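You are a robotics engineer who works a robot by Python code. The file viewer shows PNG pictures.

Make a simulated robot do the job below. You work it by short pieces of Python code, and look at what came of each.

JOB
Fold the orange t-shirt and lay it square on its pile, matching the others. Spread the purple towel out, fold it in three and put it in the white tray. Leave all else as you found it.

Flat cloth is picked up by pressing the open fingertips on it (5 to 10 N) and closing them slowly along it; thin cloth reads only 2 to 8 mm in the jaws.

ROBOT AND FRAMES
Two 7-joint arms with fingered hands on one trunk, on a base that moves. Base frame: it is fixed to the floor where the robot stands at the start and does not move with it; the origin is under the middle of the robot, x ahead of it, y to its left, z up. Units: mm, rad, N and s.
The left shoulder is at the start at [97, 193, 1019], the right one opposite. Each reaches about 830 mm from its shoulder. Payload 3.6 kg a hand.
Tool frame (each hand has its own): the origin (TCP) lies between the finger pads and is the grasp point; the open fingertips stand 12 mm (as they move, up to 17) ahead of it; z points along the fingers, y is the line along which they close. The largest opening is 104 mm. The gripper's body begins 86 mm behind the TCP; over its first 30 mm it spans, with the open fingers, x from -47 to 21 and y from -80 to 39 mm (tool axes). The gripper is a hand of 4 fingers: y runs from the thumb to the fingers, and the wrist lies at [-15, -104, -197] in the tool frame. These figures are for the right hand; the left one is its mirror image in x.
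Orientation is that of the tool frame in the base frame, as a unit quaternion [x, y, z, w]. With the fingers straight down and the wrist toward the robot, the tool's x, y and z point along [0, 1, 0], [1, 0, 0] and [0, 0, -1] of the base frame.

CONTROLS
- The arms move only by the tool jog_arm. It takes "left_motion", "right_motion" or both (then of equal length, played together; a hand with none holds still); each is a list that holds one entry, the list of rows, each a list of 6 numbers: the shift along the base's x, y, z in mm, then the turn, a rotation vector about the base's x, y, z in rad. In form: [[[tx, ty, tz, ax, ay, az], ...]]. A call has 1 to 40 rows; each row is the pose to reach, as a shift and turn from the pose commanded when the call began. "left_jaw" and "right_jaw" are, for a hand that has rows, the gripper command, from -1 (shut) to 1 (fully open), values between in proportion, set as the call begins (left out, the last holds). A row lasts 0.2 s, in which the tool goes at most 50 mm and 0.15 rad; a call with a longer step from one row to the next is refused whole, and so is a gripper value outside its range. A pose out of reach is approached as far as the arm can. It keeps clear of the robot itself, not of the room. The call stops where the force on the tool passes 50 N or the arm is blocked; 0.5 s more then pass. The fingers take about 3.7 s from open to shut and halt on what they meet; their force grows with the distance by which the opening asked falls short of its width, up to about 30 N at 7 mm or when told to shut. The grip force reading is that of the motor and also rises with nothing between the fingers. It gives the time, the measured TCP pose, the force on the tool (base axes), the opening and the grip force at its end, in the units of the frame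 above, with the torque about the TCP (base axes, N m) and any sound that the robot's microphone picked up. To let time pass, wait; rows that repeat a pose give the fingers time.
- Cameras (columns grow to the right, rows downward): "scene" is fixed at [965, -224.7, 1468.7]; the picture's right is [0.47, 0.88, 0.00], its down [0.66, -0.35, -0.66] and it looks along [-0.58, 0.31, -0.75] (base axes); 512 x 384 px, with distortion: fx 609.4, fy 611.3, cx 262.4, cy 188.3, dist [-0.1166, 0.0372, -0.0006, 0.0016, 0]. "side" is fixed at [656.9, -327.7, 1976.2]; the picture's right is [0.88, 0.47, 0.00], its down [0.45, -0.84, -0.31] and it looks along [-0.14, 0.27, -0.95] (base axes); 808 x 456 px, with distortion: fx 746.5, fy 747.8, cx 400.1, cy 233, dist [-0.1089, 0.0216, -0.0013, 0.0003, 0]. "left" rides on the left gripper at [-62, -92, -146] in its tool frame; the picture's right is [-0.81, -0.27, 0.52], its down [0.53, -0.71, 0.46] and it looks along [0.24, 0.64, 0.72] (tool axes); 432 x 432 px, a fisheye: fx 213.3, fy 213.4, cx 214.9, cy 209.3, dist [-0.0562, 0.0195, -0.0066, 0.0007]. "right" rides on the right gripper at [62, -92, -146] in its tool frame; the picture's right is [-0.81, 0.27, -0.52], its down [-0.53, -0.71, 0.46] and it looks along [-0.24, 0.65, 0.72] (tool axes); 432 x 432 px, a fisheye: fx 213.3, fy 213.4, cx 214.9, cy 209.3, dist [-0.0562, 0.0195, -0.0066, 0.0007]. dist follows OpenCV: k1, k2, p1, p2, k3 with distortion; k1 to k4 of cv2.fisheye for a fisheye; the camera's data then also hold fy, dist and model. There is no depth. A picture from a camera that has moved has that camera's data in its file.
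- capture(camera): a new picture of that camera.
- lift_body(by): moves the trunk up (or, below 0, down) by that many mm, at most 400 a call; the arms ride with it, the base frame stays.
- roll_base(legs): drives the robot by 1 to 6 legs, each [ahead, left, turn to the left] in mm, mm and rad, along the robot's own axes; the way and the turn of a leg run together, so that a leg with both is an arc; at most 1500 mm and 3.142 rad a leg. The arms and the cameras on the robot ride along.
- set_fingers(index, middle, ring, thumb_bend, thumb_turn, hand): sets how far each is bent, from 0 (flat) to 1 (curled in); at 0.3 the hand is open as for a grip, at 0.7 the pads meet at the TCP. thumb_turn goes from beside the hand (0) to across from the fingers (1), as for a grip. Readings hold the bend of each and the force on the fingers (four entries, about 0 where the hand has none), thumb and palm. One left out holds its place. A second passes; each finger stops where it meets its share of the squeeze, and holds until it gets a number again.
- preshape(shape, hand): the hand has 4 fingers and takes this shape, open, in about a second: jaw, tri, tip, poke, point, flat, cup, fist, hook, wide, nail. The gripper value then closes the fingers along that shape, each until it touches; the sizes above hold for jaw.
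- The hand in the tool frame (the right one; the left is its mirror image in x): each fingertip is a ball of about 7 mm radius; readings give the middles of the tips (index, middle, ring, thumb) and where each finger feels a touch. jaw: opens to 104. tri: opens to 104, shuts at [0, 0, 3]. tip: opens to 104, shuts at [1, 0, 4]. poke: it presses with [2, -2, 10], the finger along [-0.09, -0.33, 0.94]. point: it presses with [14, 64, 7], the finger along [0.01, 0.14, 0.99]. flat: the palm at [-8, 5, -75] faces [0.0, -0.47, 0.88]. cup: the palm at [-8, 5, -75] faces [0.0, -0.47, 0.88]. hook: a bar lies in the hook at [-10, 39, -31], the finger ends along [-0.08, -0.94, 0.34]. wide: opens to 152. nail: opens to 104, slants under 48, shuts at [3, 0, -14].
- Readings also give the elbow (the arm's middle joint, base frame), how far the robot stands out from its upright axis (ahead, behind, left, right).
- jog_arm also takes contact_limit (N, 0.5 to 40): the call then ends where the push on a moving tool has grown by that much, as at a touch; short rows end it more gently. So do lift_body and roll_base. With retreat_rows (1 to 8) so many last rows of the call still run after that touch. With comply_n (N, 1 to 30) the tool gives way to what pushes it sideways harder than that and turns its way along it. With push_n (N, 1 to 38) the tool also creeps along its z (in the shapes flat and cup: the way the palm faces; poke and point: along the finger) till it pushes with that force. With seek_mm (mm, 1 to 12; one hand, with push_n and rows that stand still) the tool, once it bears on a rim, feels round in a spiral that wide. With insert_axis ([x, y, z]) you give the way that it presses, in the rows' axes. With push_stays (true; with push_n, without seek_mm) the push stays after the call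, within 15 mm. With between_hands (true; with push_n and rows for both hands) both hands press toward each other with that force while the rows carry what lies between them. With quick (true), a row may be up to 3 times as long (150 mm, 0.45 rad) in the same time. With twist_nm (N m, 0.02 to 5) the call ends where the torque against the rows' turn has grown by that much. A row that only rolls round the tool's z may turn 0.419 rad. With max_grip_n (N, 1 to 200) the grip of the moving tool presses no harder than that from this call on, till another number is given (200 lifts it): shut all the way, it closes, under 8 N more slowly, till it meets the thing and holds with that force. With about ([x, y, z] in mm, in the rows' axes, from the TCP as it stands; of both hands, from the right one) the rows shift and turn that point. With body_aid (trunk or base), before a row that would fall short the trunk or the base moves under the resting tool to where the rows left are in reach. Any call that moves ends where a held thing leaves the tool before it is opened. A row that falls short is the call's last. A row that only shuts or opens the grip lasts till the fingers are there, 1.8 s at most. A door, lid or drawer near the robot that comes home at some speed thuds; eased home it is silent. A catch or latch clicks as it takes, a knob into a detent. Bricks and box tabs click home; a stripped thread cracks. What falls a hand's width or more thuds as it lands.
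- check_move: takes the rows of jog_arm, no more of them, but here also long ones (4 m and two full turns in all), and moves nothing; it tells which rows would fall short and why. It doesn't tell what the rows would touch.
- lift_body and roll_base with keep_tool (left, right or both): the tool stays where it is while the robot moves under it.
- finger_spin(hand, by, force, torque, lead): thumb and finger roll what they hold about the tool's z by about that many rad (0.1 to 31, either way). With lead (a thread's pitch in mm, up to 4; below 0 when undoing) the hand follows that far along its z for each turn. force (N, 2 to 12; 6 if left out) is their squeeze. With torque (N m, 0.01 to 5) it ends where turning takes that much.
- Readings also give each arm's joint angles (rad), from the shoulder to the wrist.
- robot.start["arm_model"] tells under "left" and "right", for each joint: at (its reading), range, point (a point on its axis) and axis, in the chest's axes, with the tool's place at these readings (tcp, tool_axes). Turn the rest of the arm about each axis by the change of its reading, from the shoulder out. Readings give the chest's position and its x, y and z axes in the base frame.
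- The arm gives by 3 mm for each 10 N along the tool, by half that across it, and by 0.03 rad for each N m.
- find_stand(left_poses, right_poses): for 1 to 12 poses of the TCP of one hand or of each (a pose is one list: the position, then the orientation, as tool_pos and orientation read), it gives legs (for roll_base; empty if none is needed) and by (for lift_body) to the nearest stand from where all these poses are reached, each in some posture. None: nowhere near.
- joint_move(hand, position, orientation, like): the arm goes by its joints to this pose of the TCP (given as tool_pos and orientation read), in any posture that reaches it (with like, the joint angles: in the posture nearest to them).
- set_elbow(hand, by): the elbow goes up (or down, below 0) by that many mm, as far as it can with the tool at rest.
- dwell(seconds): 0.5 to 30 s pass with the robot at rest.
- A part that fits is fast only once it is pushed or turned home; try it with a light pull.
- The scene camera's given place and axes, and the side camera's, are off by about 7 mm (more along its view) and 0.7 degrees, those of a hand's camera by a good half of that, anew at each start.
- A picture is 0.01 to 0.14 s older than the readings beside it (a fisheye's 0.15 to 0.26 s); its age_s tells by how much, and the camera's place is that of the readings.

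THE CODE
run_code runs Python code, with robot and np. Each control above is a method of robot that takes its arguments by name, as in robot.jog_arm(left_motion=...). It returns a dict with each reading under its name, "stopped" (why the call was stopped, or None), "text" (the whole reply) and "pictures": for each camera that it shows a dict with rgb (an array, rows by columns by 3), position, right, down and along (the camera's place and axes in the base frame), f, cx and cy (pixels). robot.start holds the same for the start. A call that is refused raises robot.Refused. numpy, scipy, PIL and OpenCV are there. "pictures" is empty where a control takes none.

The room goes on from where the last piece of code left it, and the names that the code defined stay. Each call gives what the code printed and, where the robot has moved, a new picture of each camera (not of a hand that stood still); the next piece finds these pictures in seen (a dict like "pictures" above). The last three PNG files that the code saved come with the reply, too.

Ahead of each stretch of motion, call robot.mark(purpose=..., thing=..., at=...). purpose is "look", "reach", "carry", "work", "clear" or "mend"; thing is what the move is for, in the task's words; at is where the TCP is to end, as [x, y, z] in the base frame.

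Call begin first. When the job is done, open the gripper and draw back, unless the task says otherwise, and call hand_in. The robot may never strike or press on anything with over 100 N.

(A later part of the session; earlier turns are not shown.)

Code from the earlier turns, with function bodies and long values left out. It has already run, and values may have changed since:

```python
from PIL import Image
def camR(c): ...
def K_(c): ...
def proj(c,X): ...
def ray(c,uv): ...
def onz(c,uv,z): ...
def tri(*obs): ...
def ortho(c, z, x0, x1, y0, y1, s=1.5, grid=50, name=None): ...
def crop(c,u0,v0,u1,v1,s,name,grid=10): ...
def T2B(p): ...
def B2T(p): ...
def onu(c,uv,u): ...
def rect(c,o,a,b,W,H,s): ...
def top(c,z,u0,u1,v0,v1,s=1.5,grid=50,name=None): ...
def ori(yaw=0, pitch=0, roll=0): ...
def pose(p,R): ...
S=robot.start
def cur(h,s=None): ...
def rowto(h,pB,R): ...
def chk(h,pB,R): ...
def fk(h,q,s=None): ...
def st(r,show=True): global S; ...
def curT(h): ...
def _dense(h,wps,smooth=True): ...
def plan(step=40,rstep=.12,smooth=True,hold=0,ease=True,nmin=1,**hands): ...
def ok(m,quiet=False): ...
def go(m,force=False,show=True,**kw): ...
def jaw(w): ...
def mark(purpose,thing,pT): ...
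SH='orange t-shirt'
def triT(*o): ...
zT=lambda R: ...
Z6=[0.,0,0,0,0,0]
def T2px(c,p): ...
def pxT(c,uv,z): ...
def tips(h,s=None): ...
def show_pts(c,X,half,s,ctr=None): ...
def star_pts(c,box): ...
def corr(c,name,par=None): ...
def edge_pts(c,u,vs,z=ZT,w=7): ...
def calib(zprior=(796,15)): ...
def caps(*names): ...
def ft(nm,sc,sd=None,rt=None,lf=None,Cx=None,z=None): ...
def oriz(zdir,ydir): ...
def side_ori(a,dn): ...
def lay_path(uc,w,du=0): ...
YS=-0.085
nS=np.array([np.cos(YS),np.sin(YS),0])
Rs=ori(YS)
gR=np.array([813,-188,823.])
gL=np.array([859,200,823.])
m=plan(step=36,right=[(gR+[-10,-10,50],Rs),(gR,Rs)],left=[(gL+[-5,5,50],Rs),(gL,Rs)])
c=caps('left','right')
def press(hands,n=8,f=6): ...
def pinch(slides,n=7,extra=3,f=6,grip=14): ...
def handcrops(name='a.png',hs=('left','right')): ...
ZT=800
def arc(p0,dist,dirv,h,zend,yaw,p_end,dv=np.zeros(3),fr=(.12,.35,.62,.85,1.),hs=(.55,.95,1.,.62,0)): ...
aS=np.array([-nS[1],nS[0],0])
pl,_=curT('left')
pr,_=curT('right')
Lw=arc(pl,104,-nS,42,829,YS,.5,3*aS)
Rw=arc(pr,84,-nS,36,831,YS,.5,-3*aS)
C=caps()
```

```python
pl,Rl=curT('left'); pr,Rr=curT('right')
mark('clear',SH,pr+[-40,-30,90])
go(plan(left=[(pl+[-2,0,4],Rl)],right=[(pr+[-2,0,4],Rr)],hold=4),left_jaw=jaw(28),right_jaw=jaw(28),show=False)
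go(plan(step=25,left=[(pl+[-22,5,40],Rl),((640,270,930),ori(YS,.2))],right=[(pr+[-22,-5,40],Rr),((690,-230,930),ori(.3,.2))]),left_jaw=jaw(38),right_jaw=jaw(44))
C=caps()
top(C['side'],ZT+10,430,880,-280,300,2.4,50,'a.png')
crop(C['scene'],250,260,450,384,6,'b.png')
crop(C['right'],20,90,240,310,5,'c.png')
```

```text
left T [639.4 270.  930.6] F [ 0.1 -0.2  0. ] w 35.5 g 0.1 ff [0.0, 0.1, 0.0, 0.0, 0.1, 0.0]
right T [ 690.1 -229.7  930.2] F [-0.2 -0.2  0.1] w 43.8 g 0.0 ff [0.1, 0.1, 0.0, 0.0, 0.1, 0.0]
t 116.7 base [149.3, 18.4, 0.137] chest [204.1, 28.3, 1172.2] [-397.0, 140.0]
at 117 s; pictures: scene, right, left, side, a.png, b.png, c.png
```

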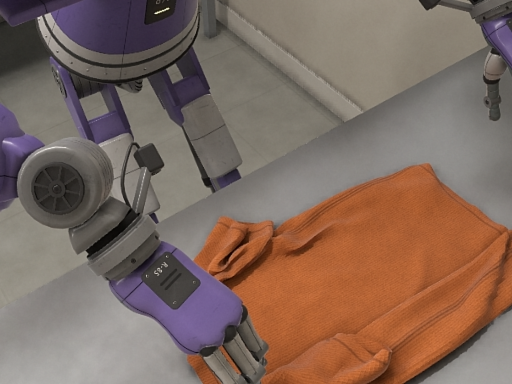

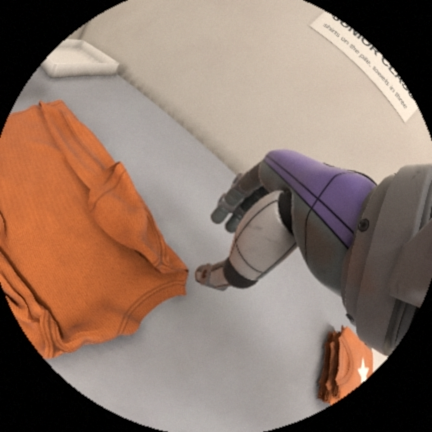

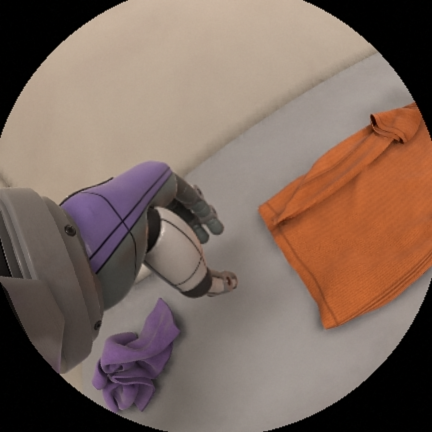

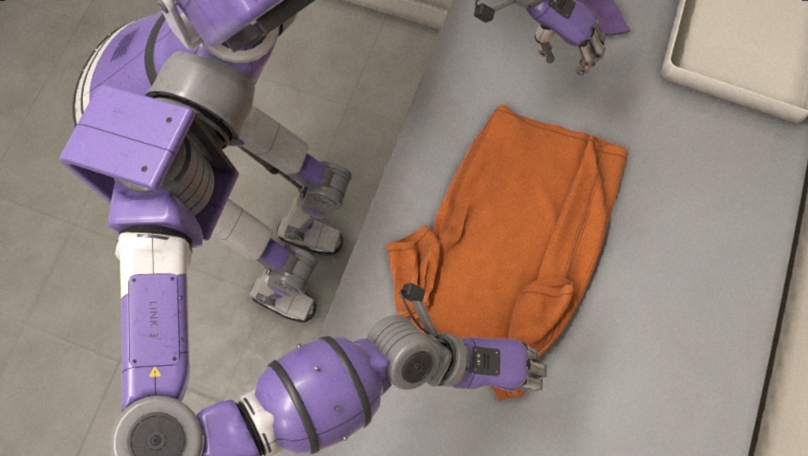

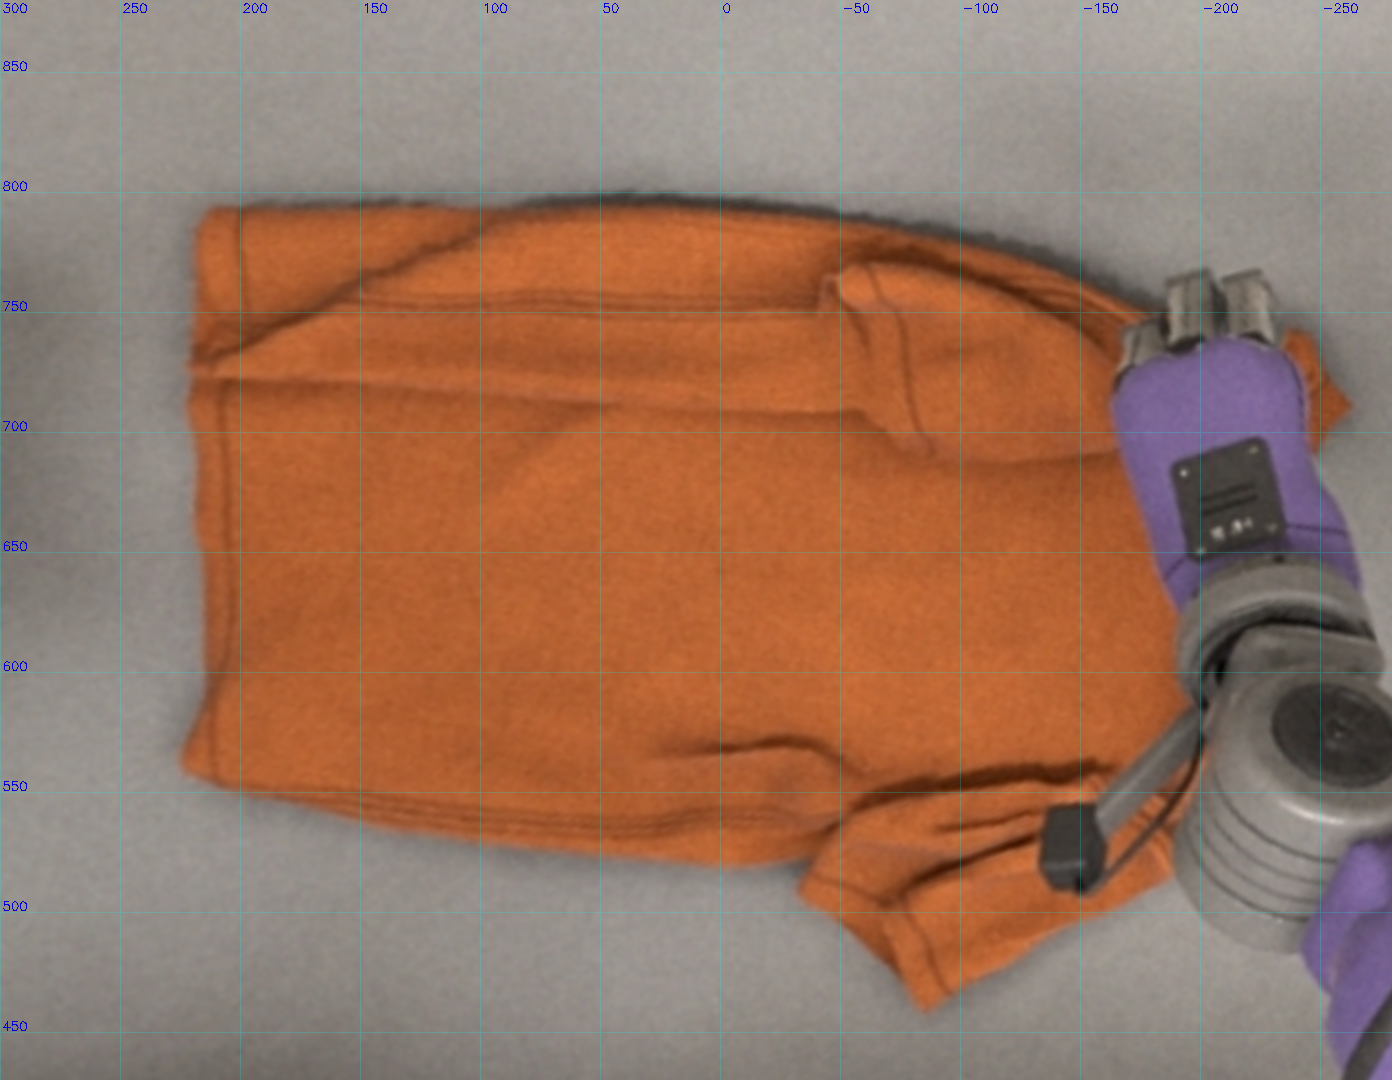

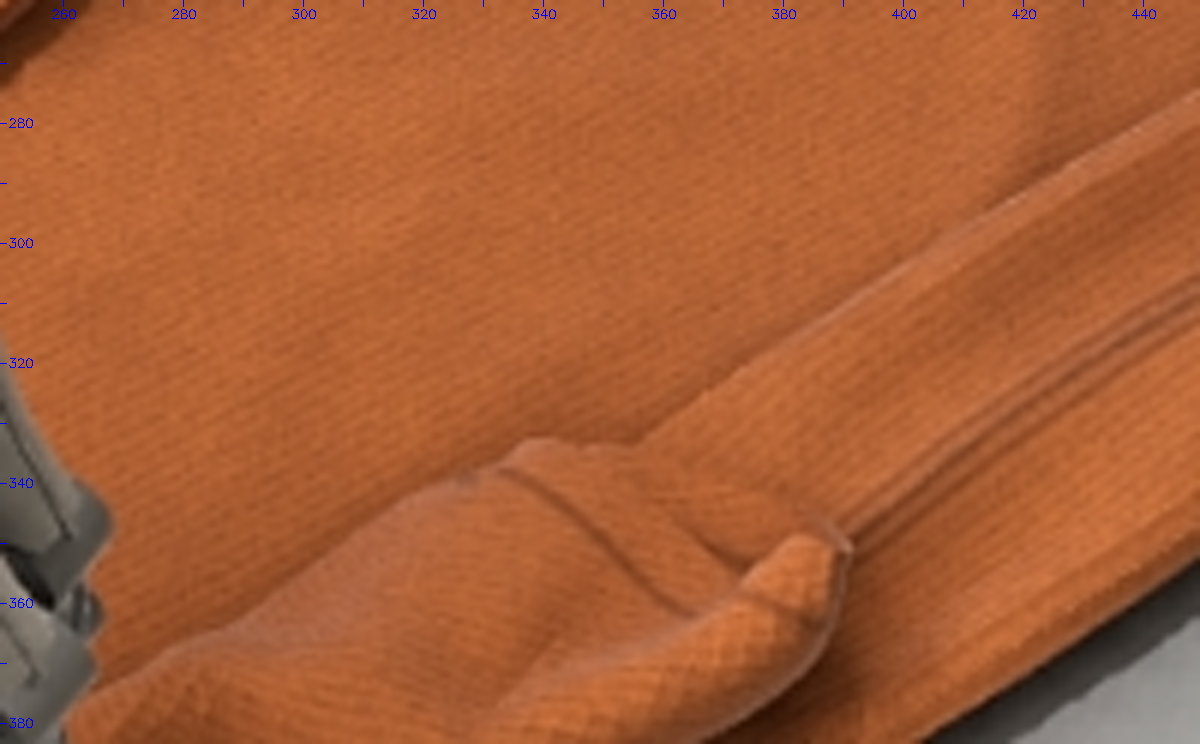

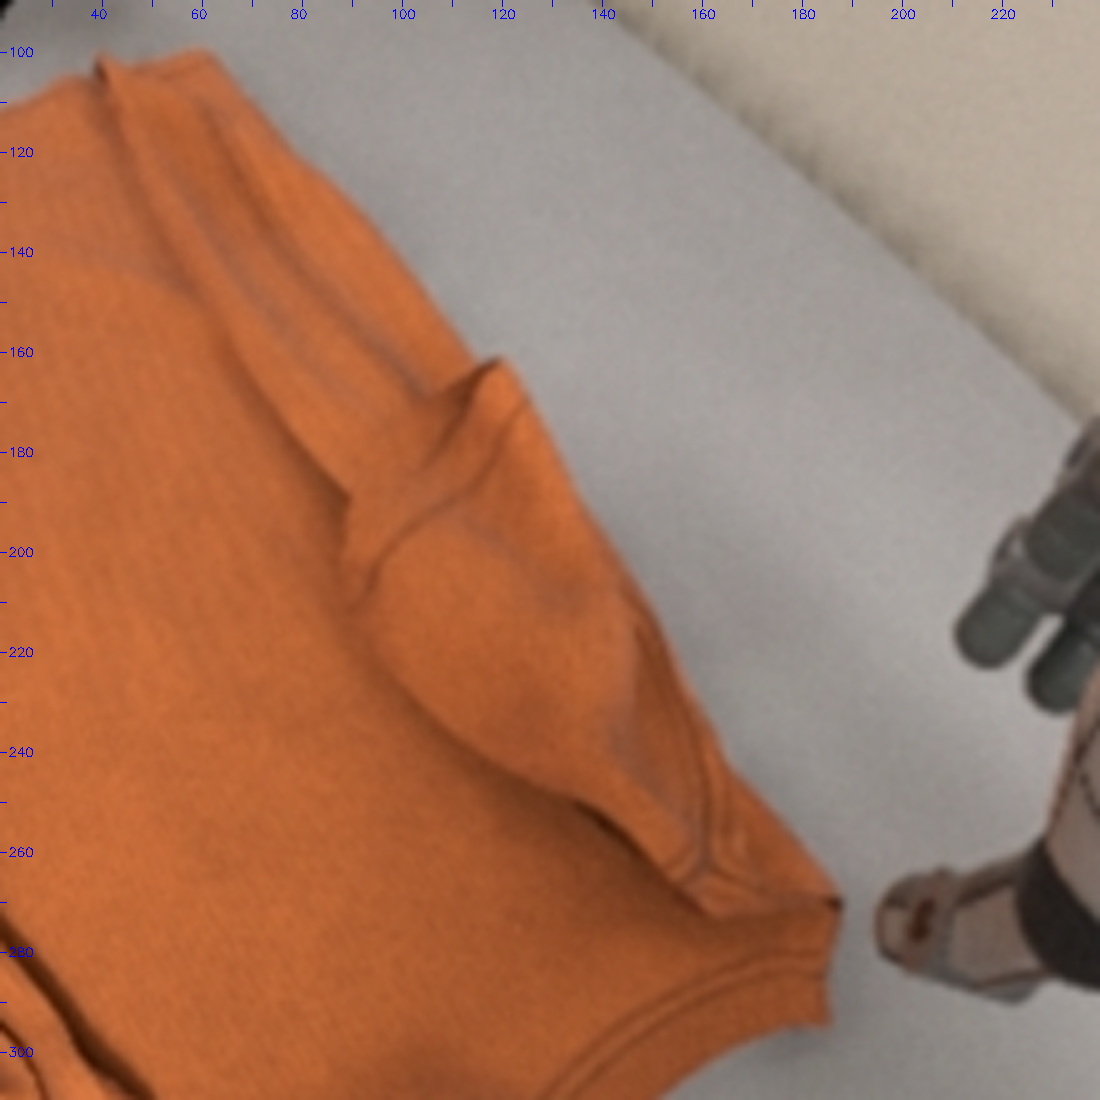

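```python
zz=ZT+10
F=triT((C['scene'],(385,349)),(C['right'],(119,161.5)),(C['side'],T2px(C['side'],(763,-52,zz))),(C['left'],(371,115))); print(F)
print('hem line on ridge',triT((C['scene'],(378,360)),(C['right'],(124,169)),(C['side'],T2px(C['side'],(768,-66,zz)))))
print('T',triT((C['scene'],(333,338)),(C['right'],(91,211)),(C['side'],T2px(C['side'],(692,-88,zz)))))
crop(C['left'],340,85,432,175,9,'a.png')
```

```text
(array([757. , -60.6, 848.1]), [2.9, 1.9, 3.3, 2.7])
hem line on ridge (array([760.1, -75. , 846. ]), [1.5, 2.2, 3.4])
T (array([693.5, -84.7, 805.3]), [4.5, 2.6, 2.2])
at 117 s; pictures: a.png
```

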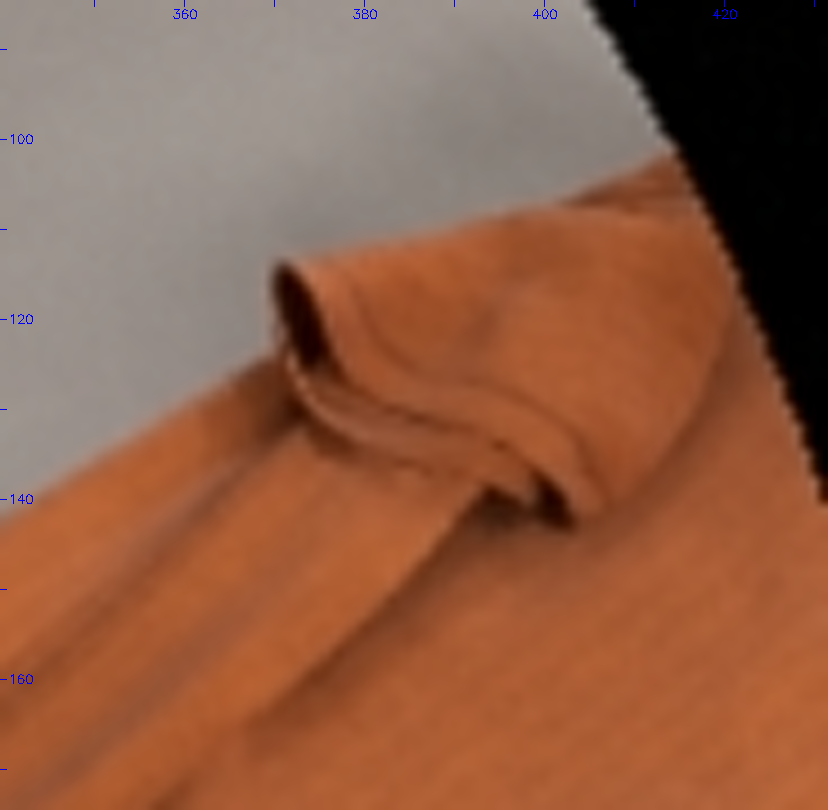

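```python
Rg=ori(.05,0); g=np.array([755,-70,840.])
mark('reach',SH,g)
go(plan(step=34,right=[((750,-85,890),Rg),(g,Rg)]),right_jaw=jaw(32),show=False)
c=caps('right','left')
r=st(robot.jog_arm(right_motion=[[Z6]*2],right_jaw=-1,max_grip_n=14)); print(r['right_fingertips'])
c2=caps('right','left')
Image.fromarray(np.vstack([np.hstack([crop(x['right'],130,190,270,300,5,None),crop(x['left'],340,85,432,164,7,None)[:550]]) for x in (c,c2)])).save('a.png')
```

```text
left T [639.8 269.8 930.4] F [ 0.1  0.3 -0.1] w 35.5 g 0.0 ff [0.1, 0.0, 0.0, 0.0, 0.1, 0.0]
right T [755.  -70.6 839.9] F [-0.5 -0.2 -0.2] w 0.0 g 14.1 ff [0.0, 0.0, 0.0, 0.0, 0.1, 0.0]
t 121.1 base [149.3, 18.4, 0.137] chest [203.9, 28.2, 1173.3] [-397.0, 140.0]
[[11.4, 0.2, 3.0], [-12.7, 1.8, 4.8], [-28.2, 0.2, 0.3], [-1.0, -7.9, 4.3]]
at 121 s; pictures: scene, right, side, a.png
```

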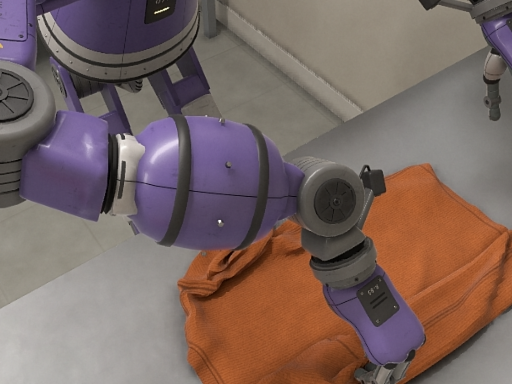

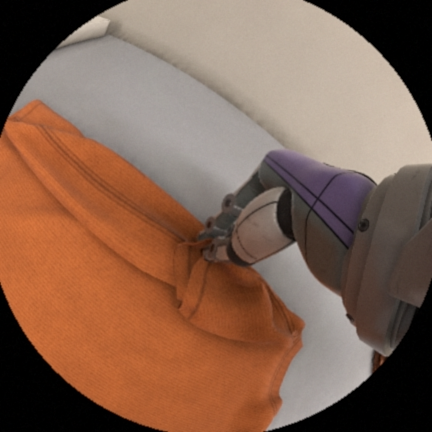

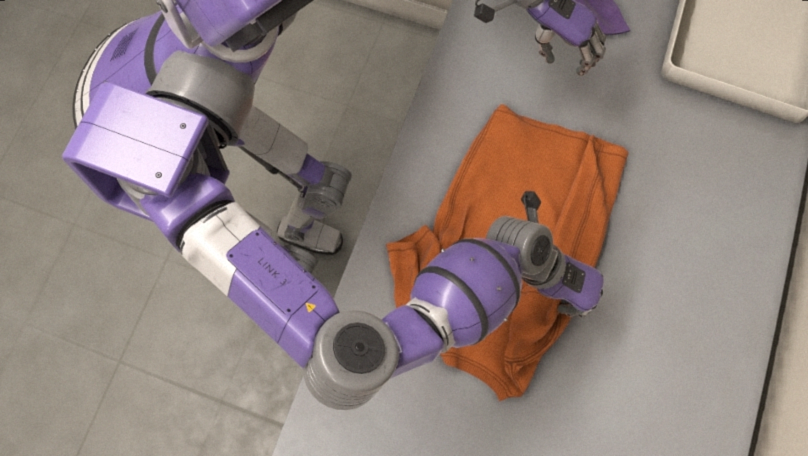

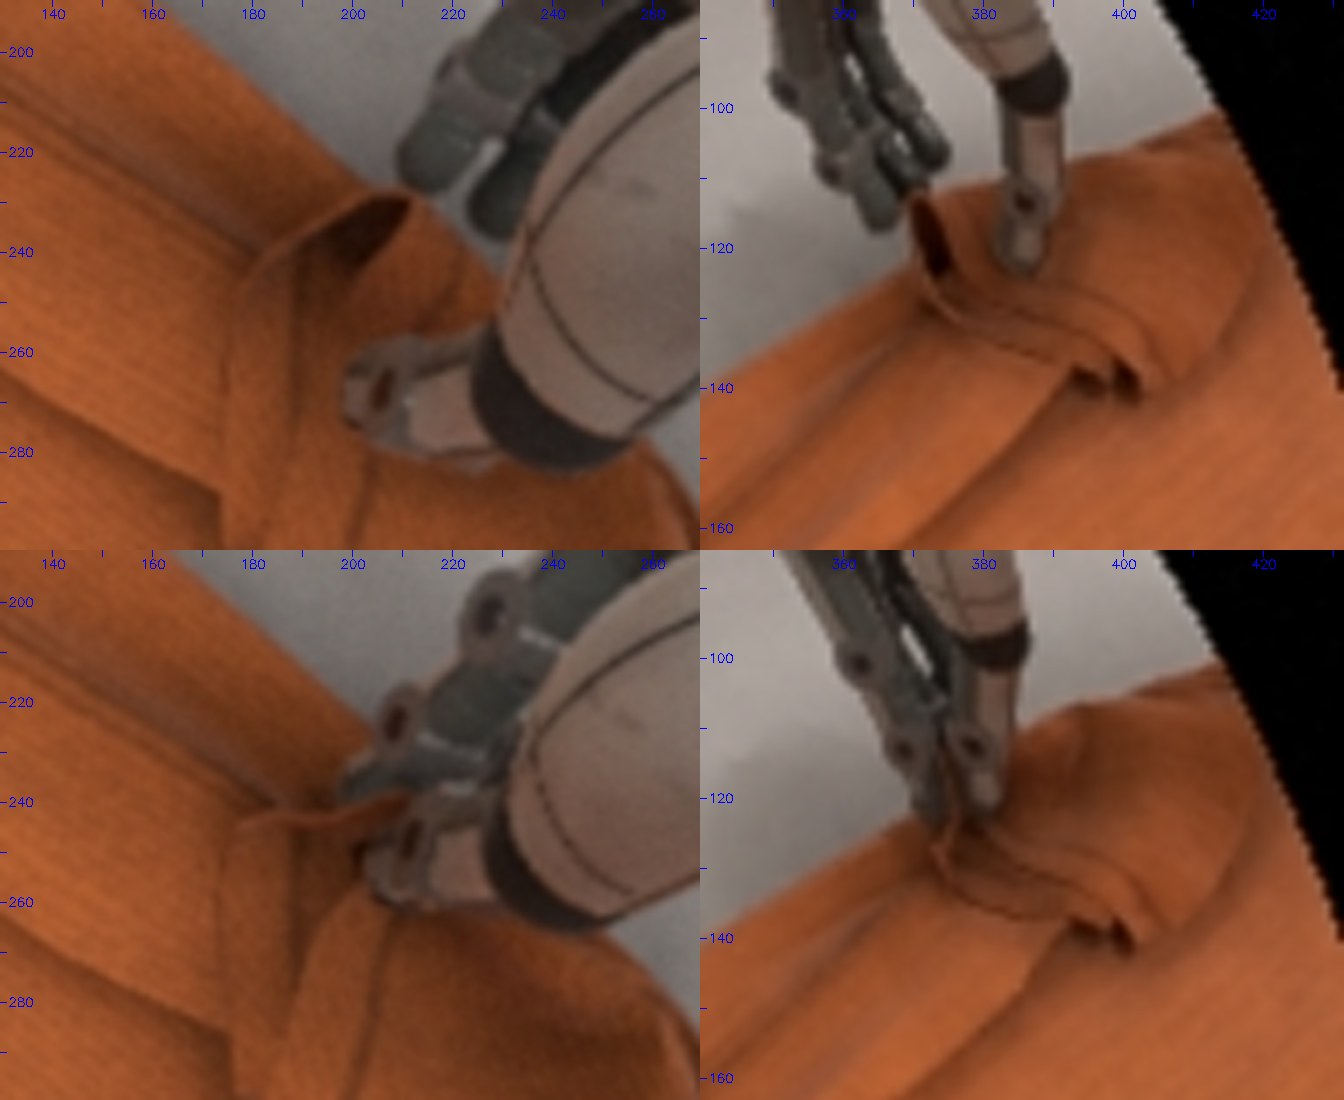

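```python
mark('work',SH,(672,-62,832))
go(plan(step=14,rstep=.07,right=[((735,-68,852),ori(.1,.1)),((700,-65,848),ori(.2,.25)),((672,-62,832),ori(.3,.4))]))
C=caps()
top(C['side'],ZT+10,430,880,-280,300,2.4,50,'a.png')
Image.fromarray(np.hstack([crop(C['left'],300,80,432,212,6,None),crop(C['right'],120,170,318,368,4,None)])).save('b.png')
```

```text
left T [639.8 269.8 930.5] F [-0.1  0.3 -0.2] w 35.5 g 0.1 ff [0.0, 0.1, 0.1, 0.0, 0.1, 0.0]
right T [672.4 -61.6 832.5] F [-0.1  0.1  0.1] w 0.0 g 14.2 ff [0.0, 0.1, 0.1, 0.1, 0.1, 0.0]
t 123.2 base [149.3, 18.3, 0.137] chest [203.9, 28.3, 1173.5] [-397.0, 140.0]
at 123 s; pictures: scene, right, side, a.png, b.png
```

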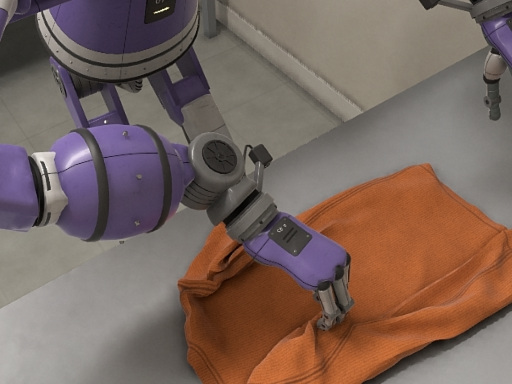

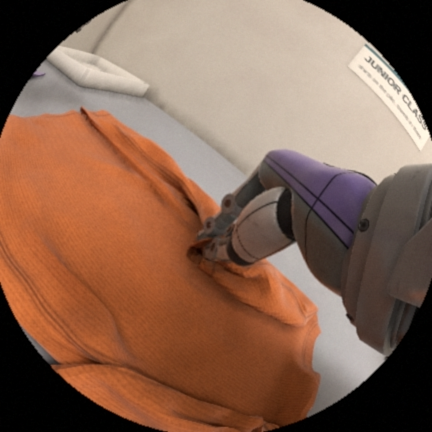

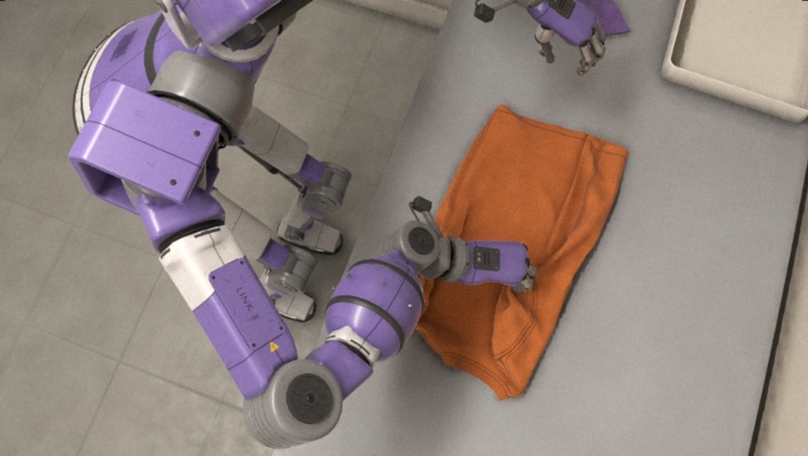

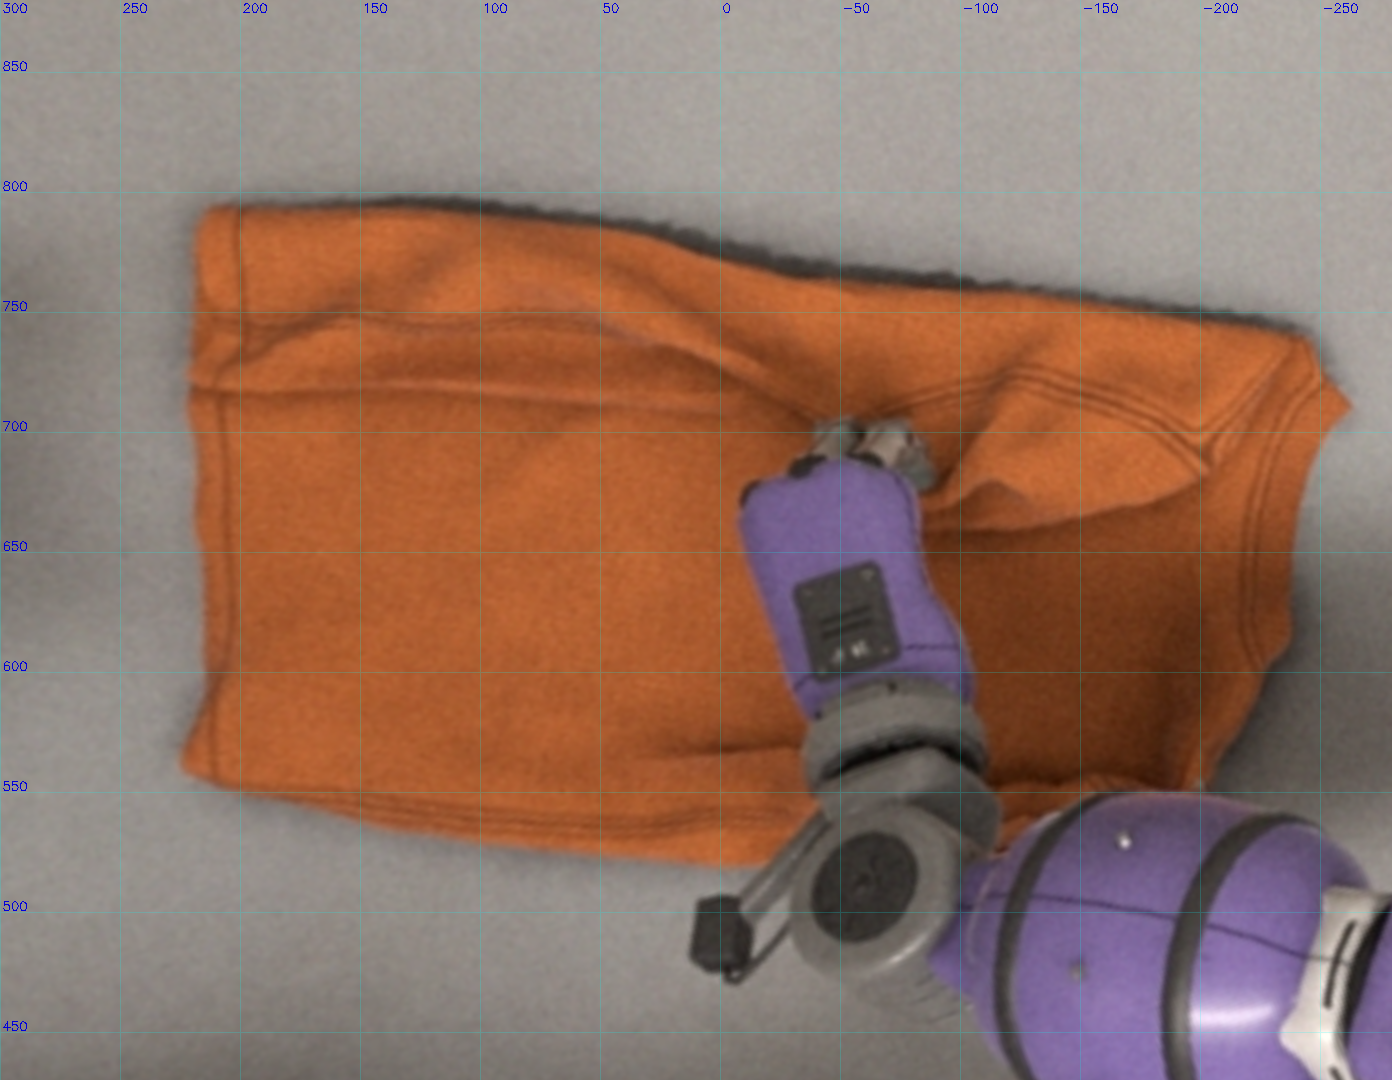

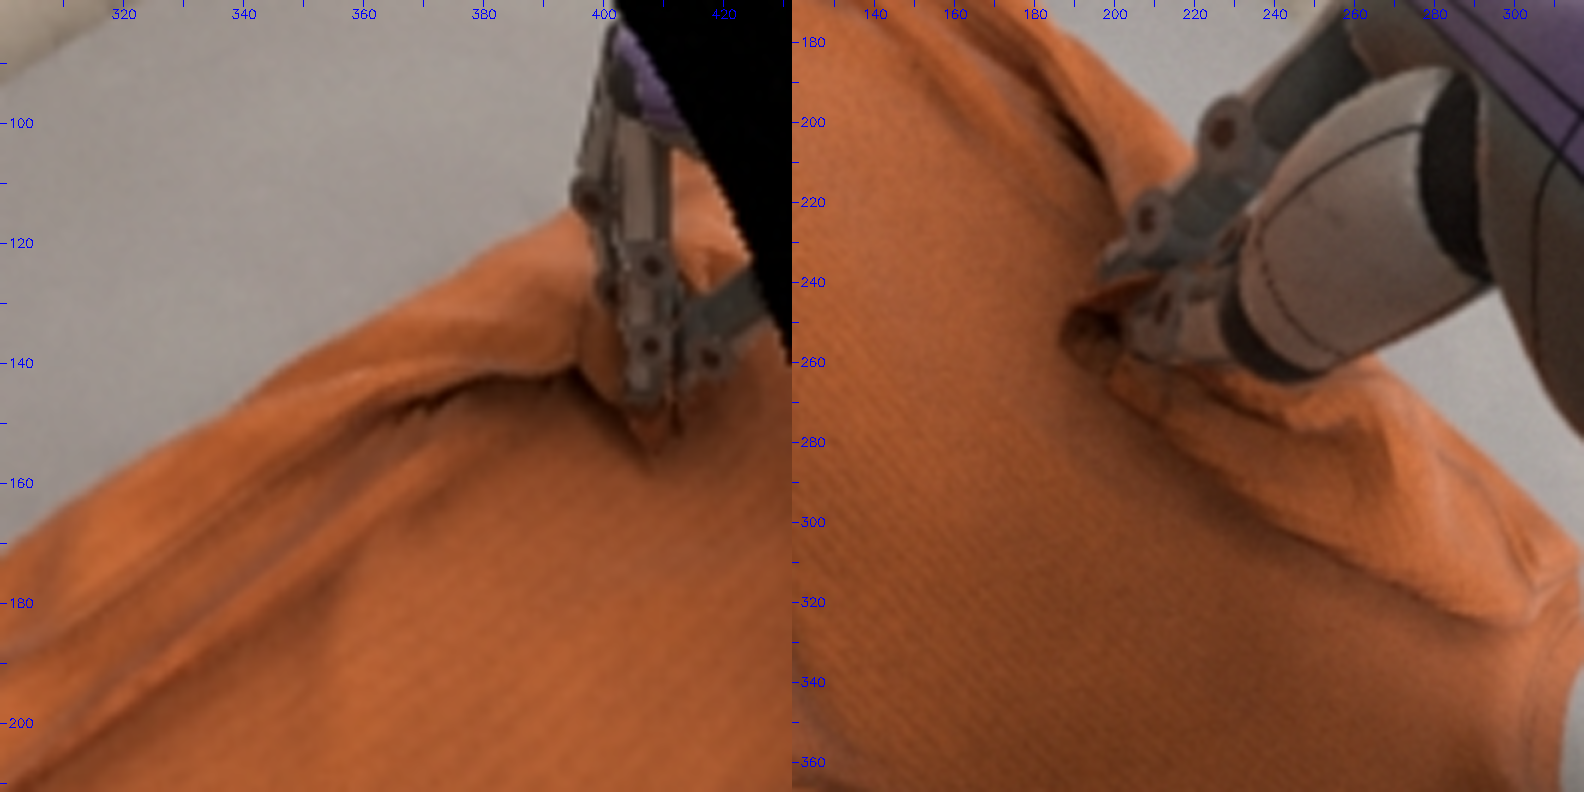

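```python
pr,Rr=curT('right')
mark('clear',SH,(560,-270,910))
go(plan(right=[(pr+[-2,0,2],Rr)],hold=4),right_jaw=jaw(26),show=False)
go(plan(step=32,right=[(pr+[-22,-10,42],Rr),((560,-270,910),ori(.5,0))],left=[((625,262,925),ori(YS,.1)),((600,250,910),ori(YS,0))]),right_jaw=jaw(38))
C=caps()
top(C['side'],ZT+8,430,880,-280,300,2.4,50,'a.png')
crop(C['scene'],160,190,330,340,7,'b.png')
Image.fromarray(np.hstack([crop(C['right'],0,130,220,350,4,None),crop(C['left'],210,170,430,390,4,None)])).save('c.png')
```

```text
left T [600.1 250.2 909.4] F [0.2 0.2 0.1] w 35.5 g 0.0 ff [0.0, 0.1, 0.2, 0.1, 0.0, 0.0]
right T [ 559.7 -269.6  910.5] F [-0.3  0.  -0.1] w 39.0 g 0.1 ff [0.0, 0.0, 0.1, 0.0, 0.0, 0.0]
t 126.6 base [149.3, 18.4, 0.137] chest [203.9, 28.2, 1173.4] [-397.0, 140.0]
at 127 s; pictures: scene, right, left, side, a.png, b.png, c.png
```

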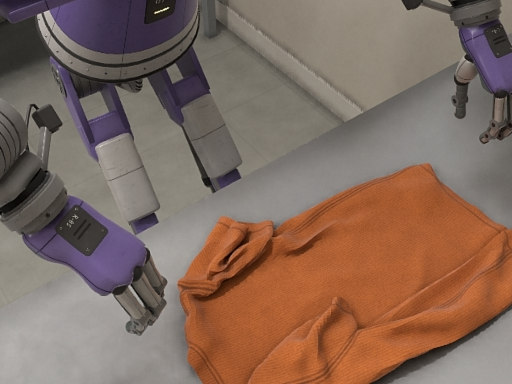

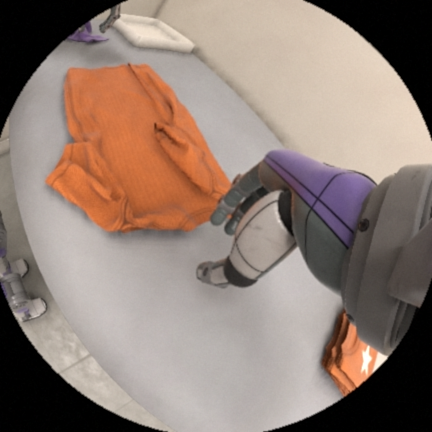

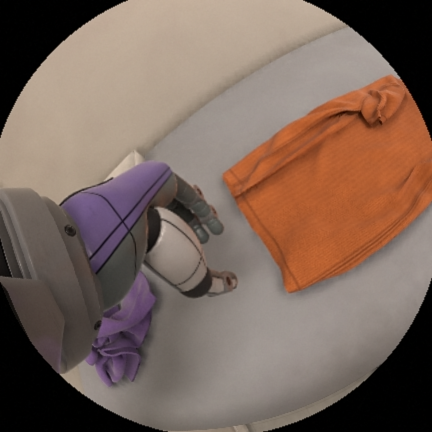

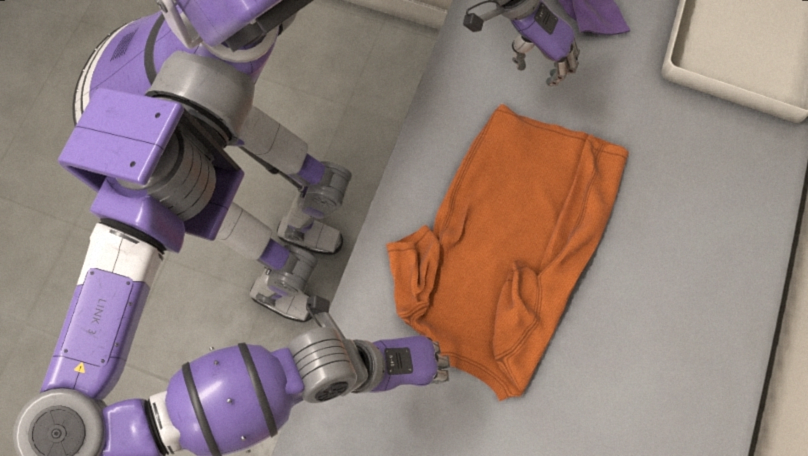

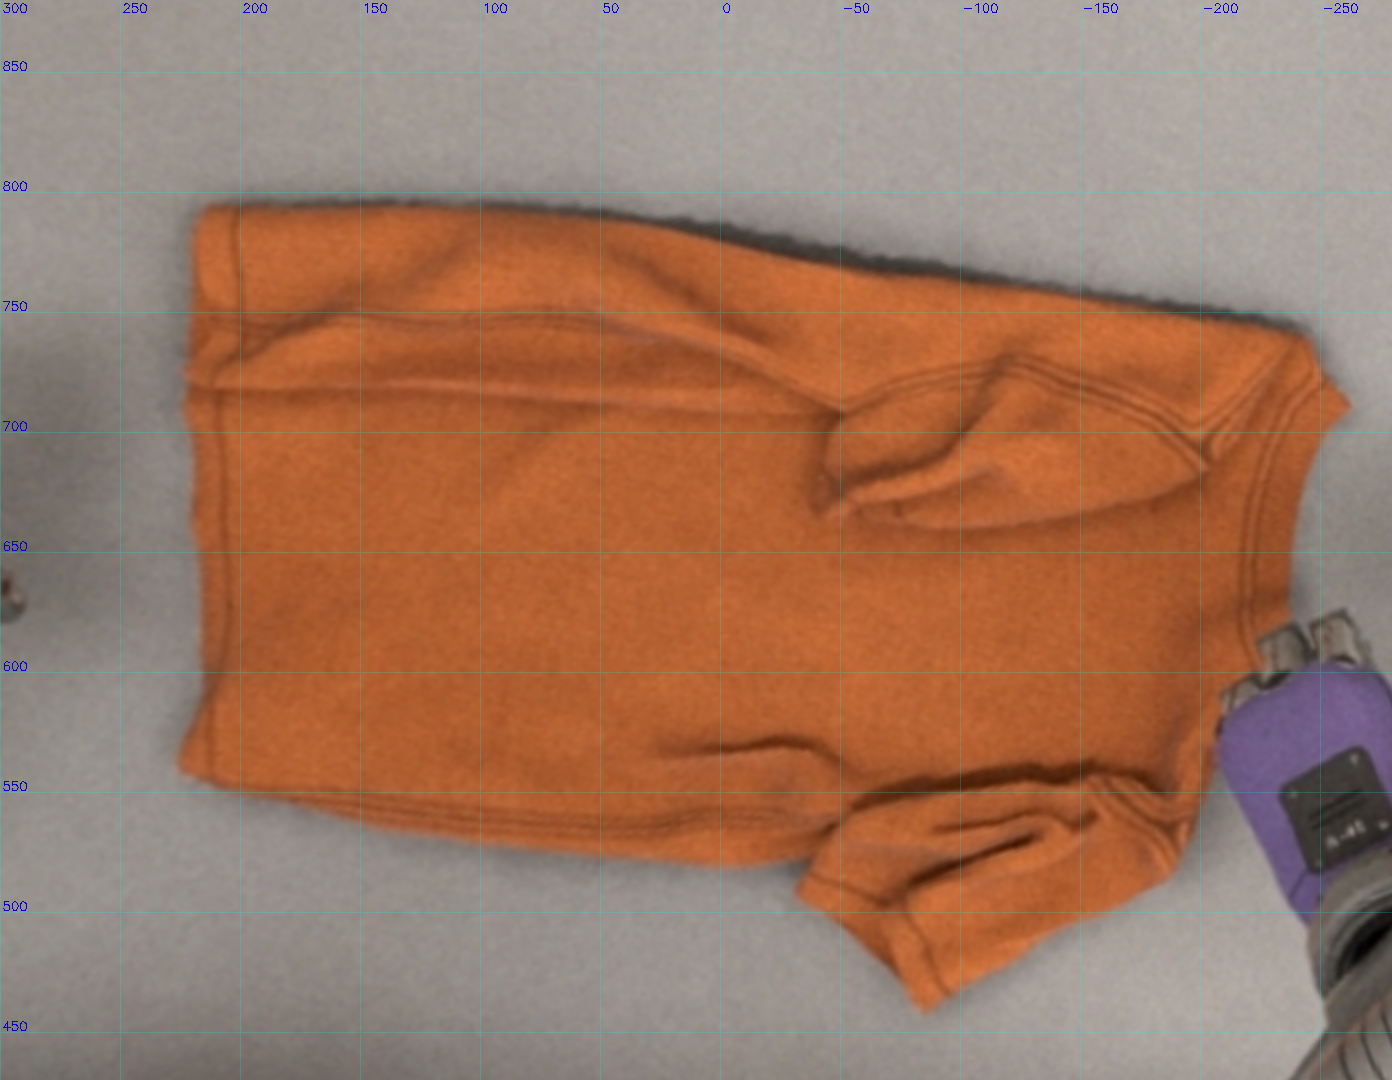

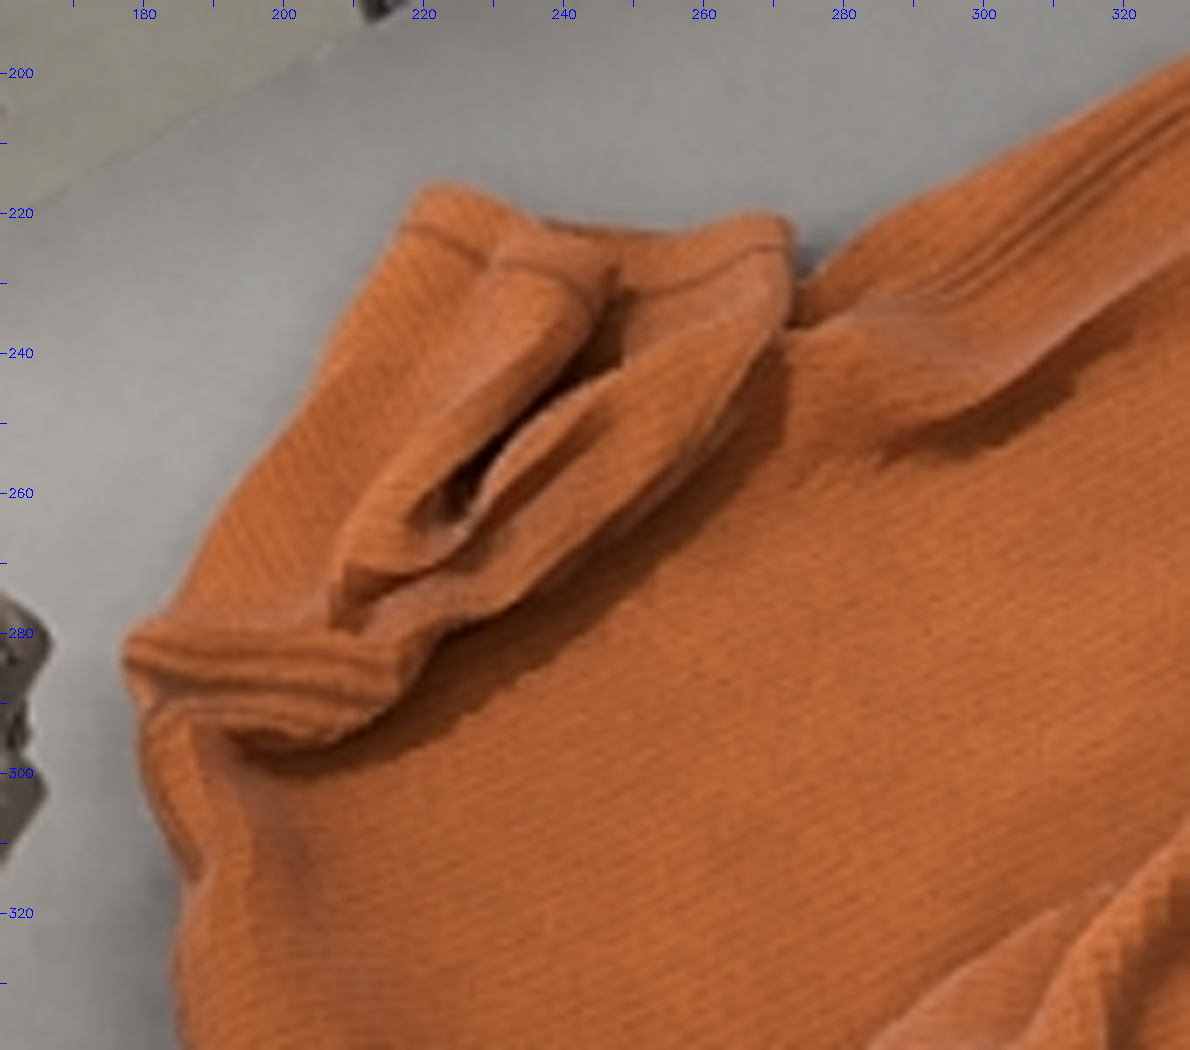

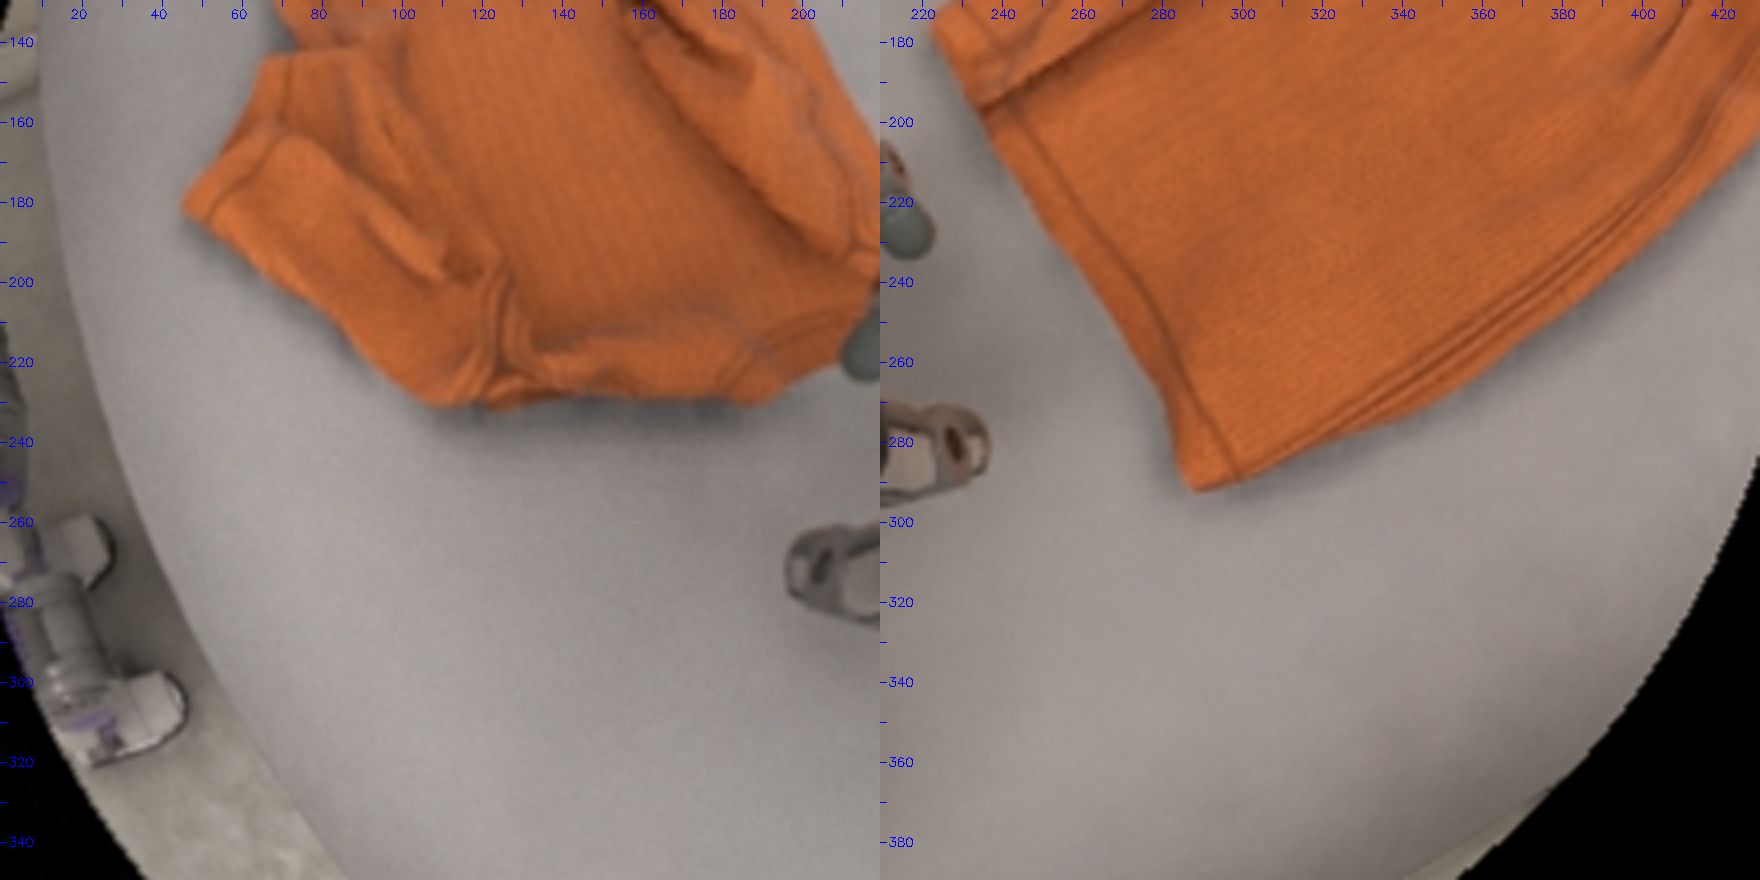

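```python
gL=np.array([563,203,826.]); 
for yaw,pt in [(.5,0),(.7,0),(.9,0),(.7,-.15),(.5,-.3)]:
    Rg=ori(yaw,pt); gR=np.array([474,-95,826.])
    m=plan(step=30,right=[(gR+[10,-20,45],Rg),(gR,Rg),(gR+[0,0,-13],Rg),(gR+[30,-10,60],Rg)],left=[(gL+[5,10,45],ori(-.15)),(gL,ori(-.15)),(gL+[0,0,-13],ori(-.15)),(gL+[20,0,30],ori(-.15))])
    print(yaw,pt,end=' '); ok(m)
zz=ZT+8
print(triT((C['scene'],(221,216)),(C['right'],(45,181)),(C['side'],T2px(C['side'],(458,-85,zz)))))
print(triT((C['scene'],(428,164)),(C['left'],(287,292)),(C['side'],T2px(C['side'],(561,226,zz)))))
print('far cuff',triT((C['scene'],(337,298)),(C['right'],(157,124)),(C['side'],T2px(C['side'],(667,-43,zz)))))
```

```text
0.5 0 CHECK: 12 rows ['right hand would fall short: row 3, 4, 5, 6, 7, 8, 9, 10, 11, 12 (row 3: joint 4 at its end (1 is at the shoulder); short by 4.0 mm and 0.0 rad; the last pose is in reach with the trunk moved by 50.0 mm; with body_aid the robot looks for a place from which the rows are in reach)']
0.7 0 CHECK: 12 rows ['right hand would fall short: row 4, 5, 6, 7, 8, 9, 10, 11, 12 (row 4: joint 4 at its end (1 is at the shoulder); short by 21.0 mm and 0.017 rad; the last pose is in reach with the trunk moved by 50.0 mm; with body_aid the robot looks for a place from which the rows are in reach)']
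0.9 0 CHECK: 12 rows ['right hand would fall short: row 4, 5, 6, 7, 8 (row 4: joint 4 at its end (1 is at the shoulder); short by 7.0 mm and 0.017 rad; the last pose is in reach with the trunk moved by 50.0 mm; with body_aid the robot looks for a place from which the rows are in reach)']
0.7 -0.15 CHECK: 12 rows ['right hand would fall short: row 4, 5, 6, 7, 8 (row 4: joint 4 at its end (1 is at the shoulder); short by 11.0 mm and 0.017 rad; another posture of the arm reaches the last pose; with body_aid the robot looks for a place from which the rows are in reach)']
0.5 -0.3 CHECK: 12 rows ['right hand would fall short: row 5 (row 5: joint 4 at its end (1 is at the shoulder); short by 21.0 mm and 0.035 rad; another posture of the arm reaches the last pose; with body_aid the robot looks for a place from which the rows are in reach)']
(array([458.4, -84.4, 807.7]), [1.2, 0.9, 0.7])
(array([560.1, 228.6, 803.6]), [0.4, 0.4, 0.7])
far cuff (array([665. , -50.8, 827.4]), [1.9, 2.7, 1.8])
at 127 s; pictures: scene, side
```

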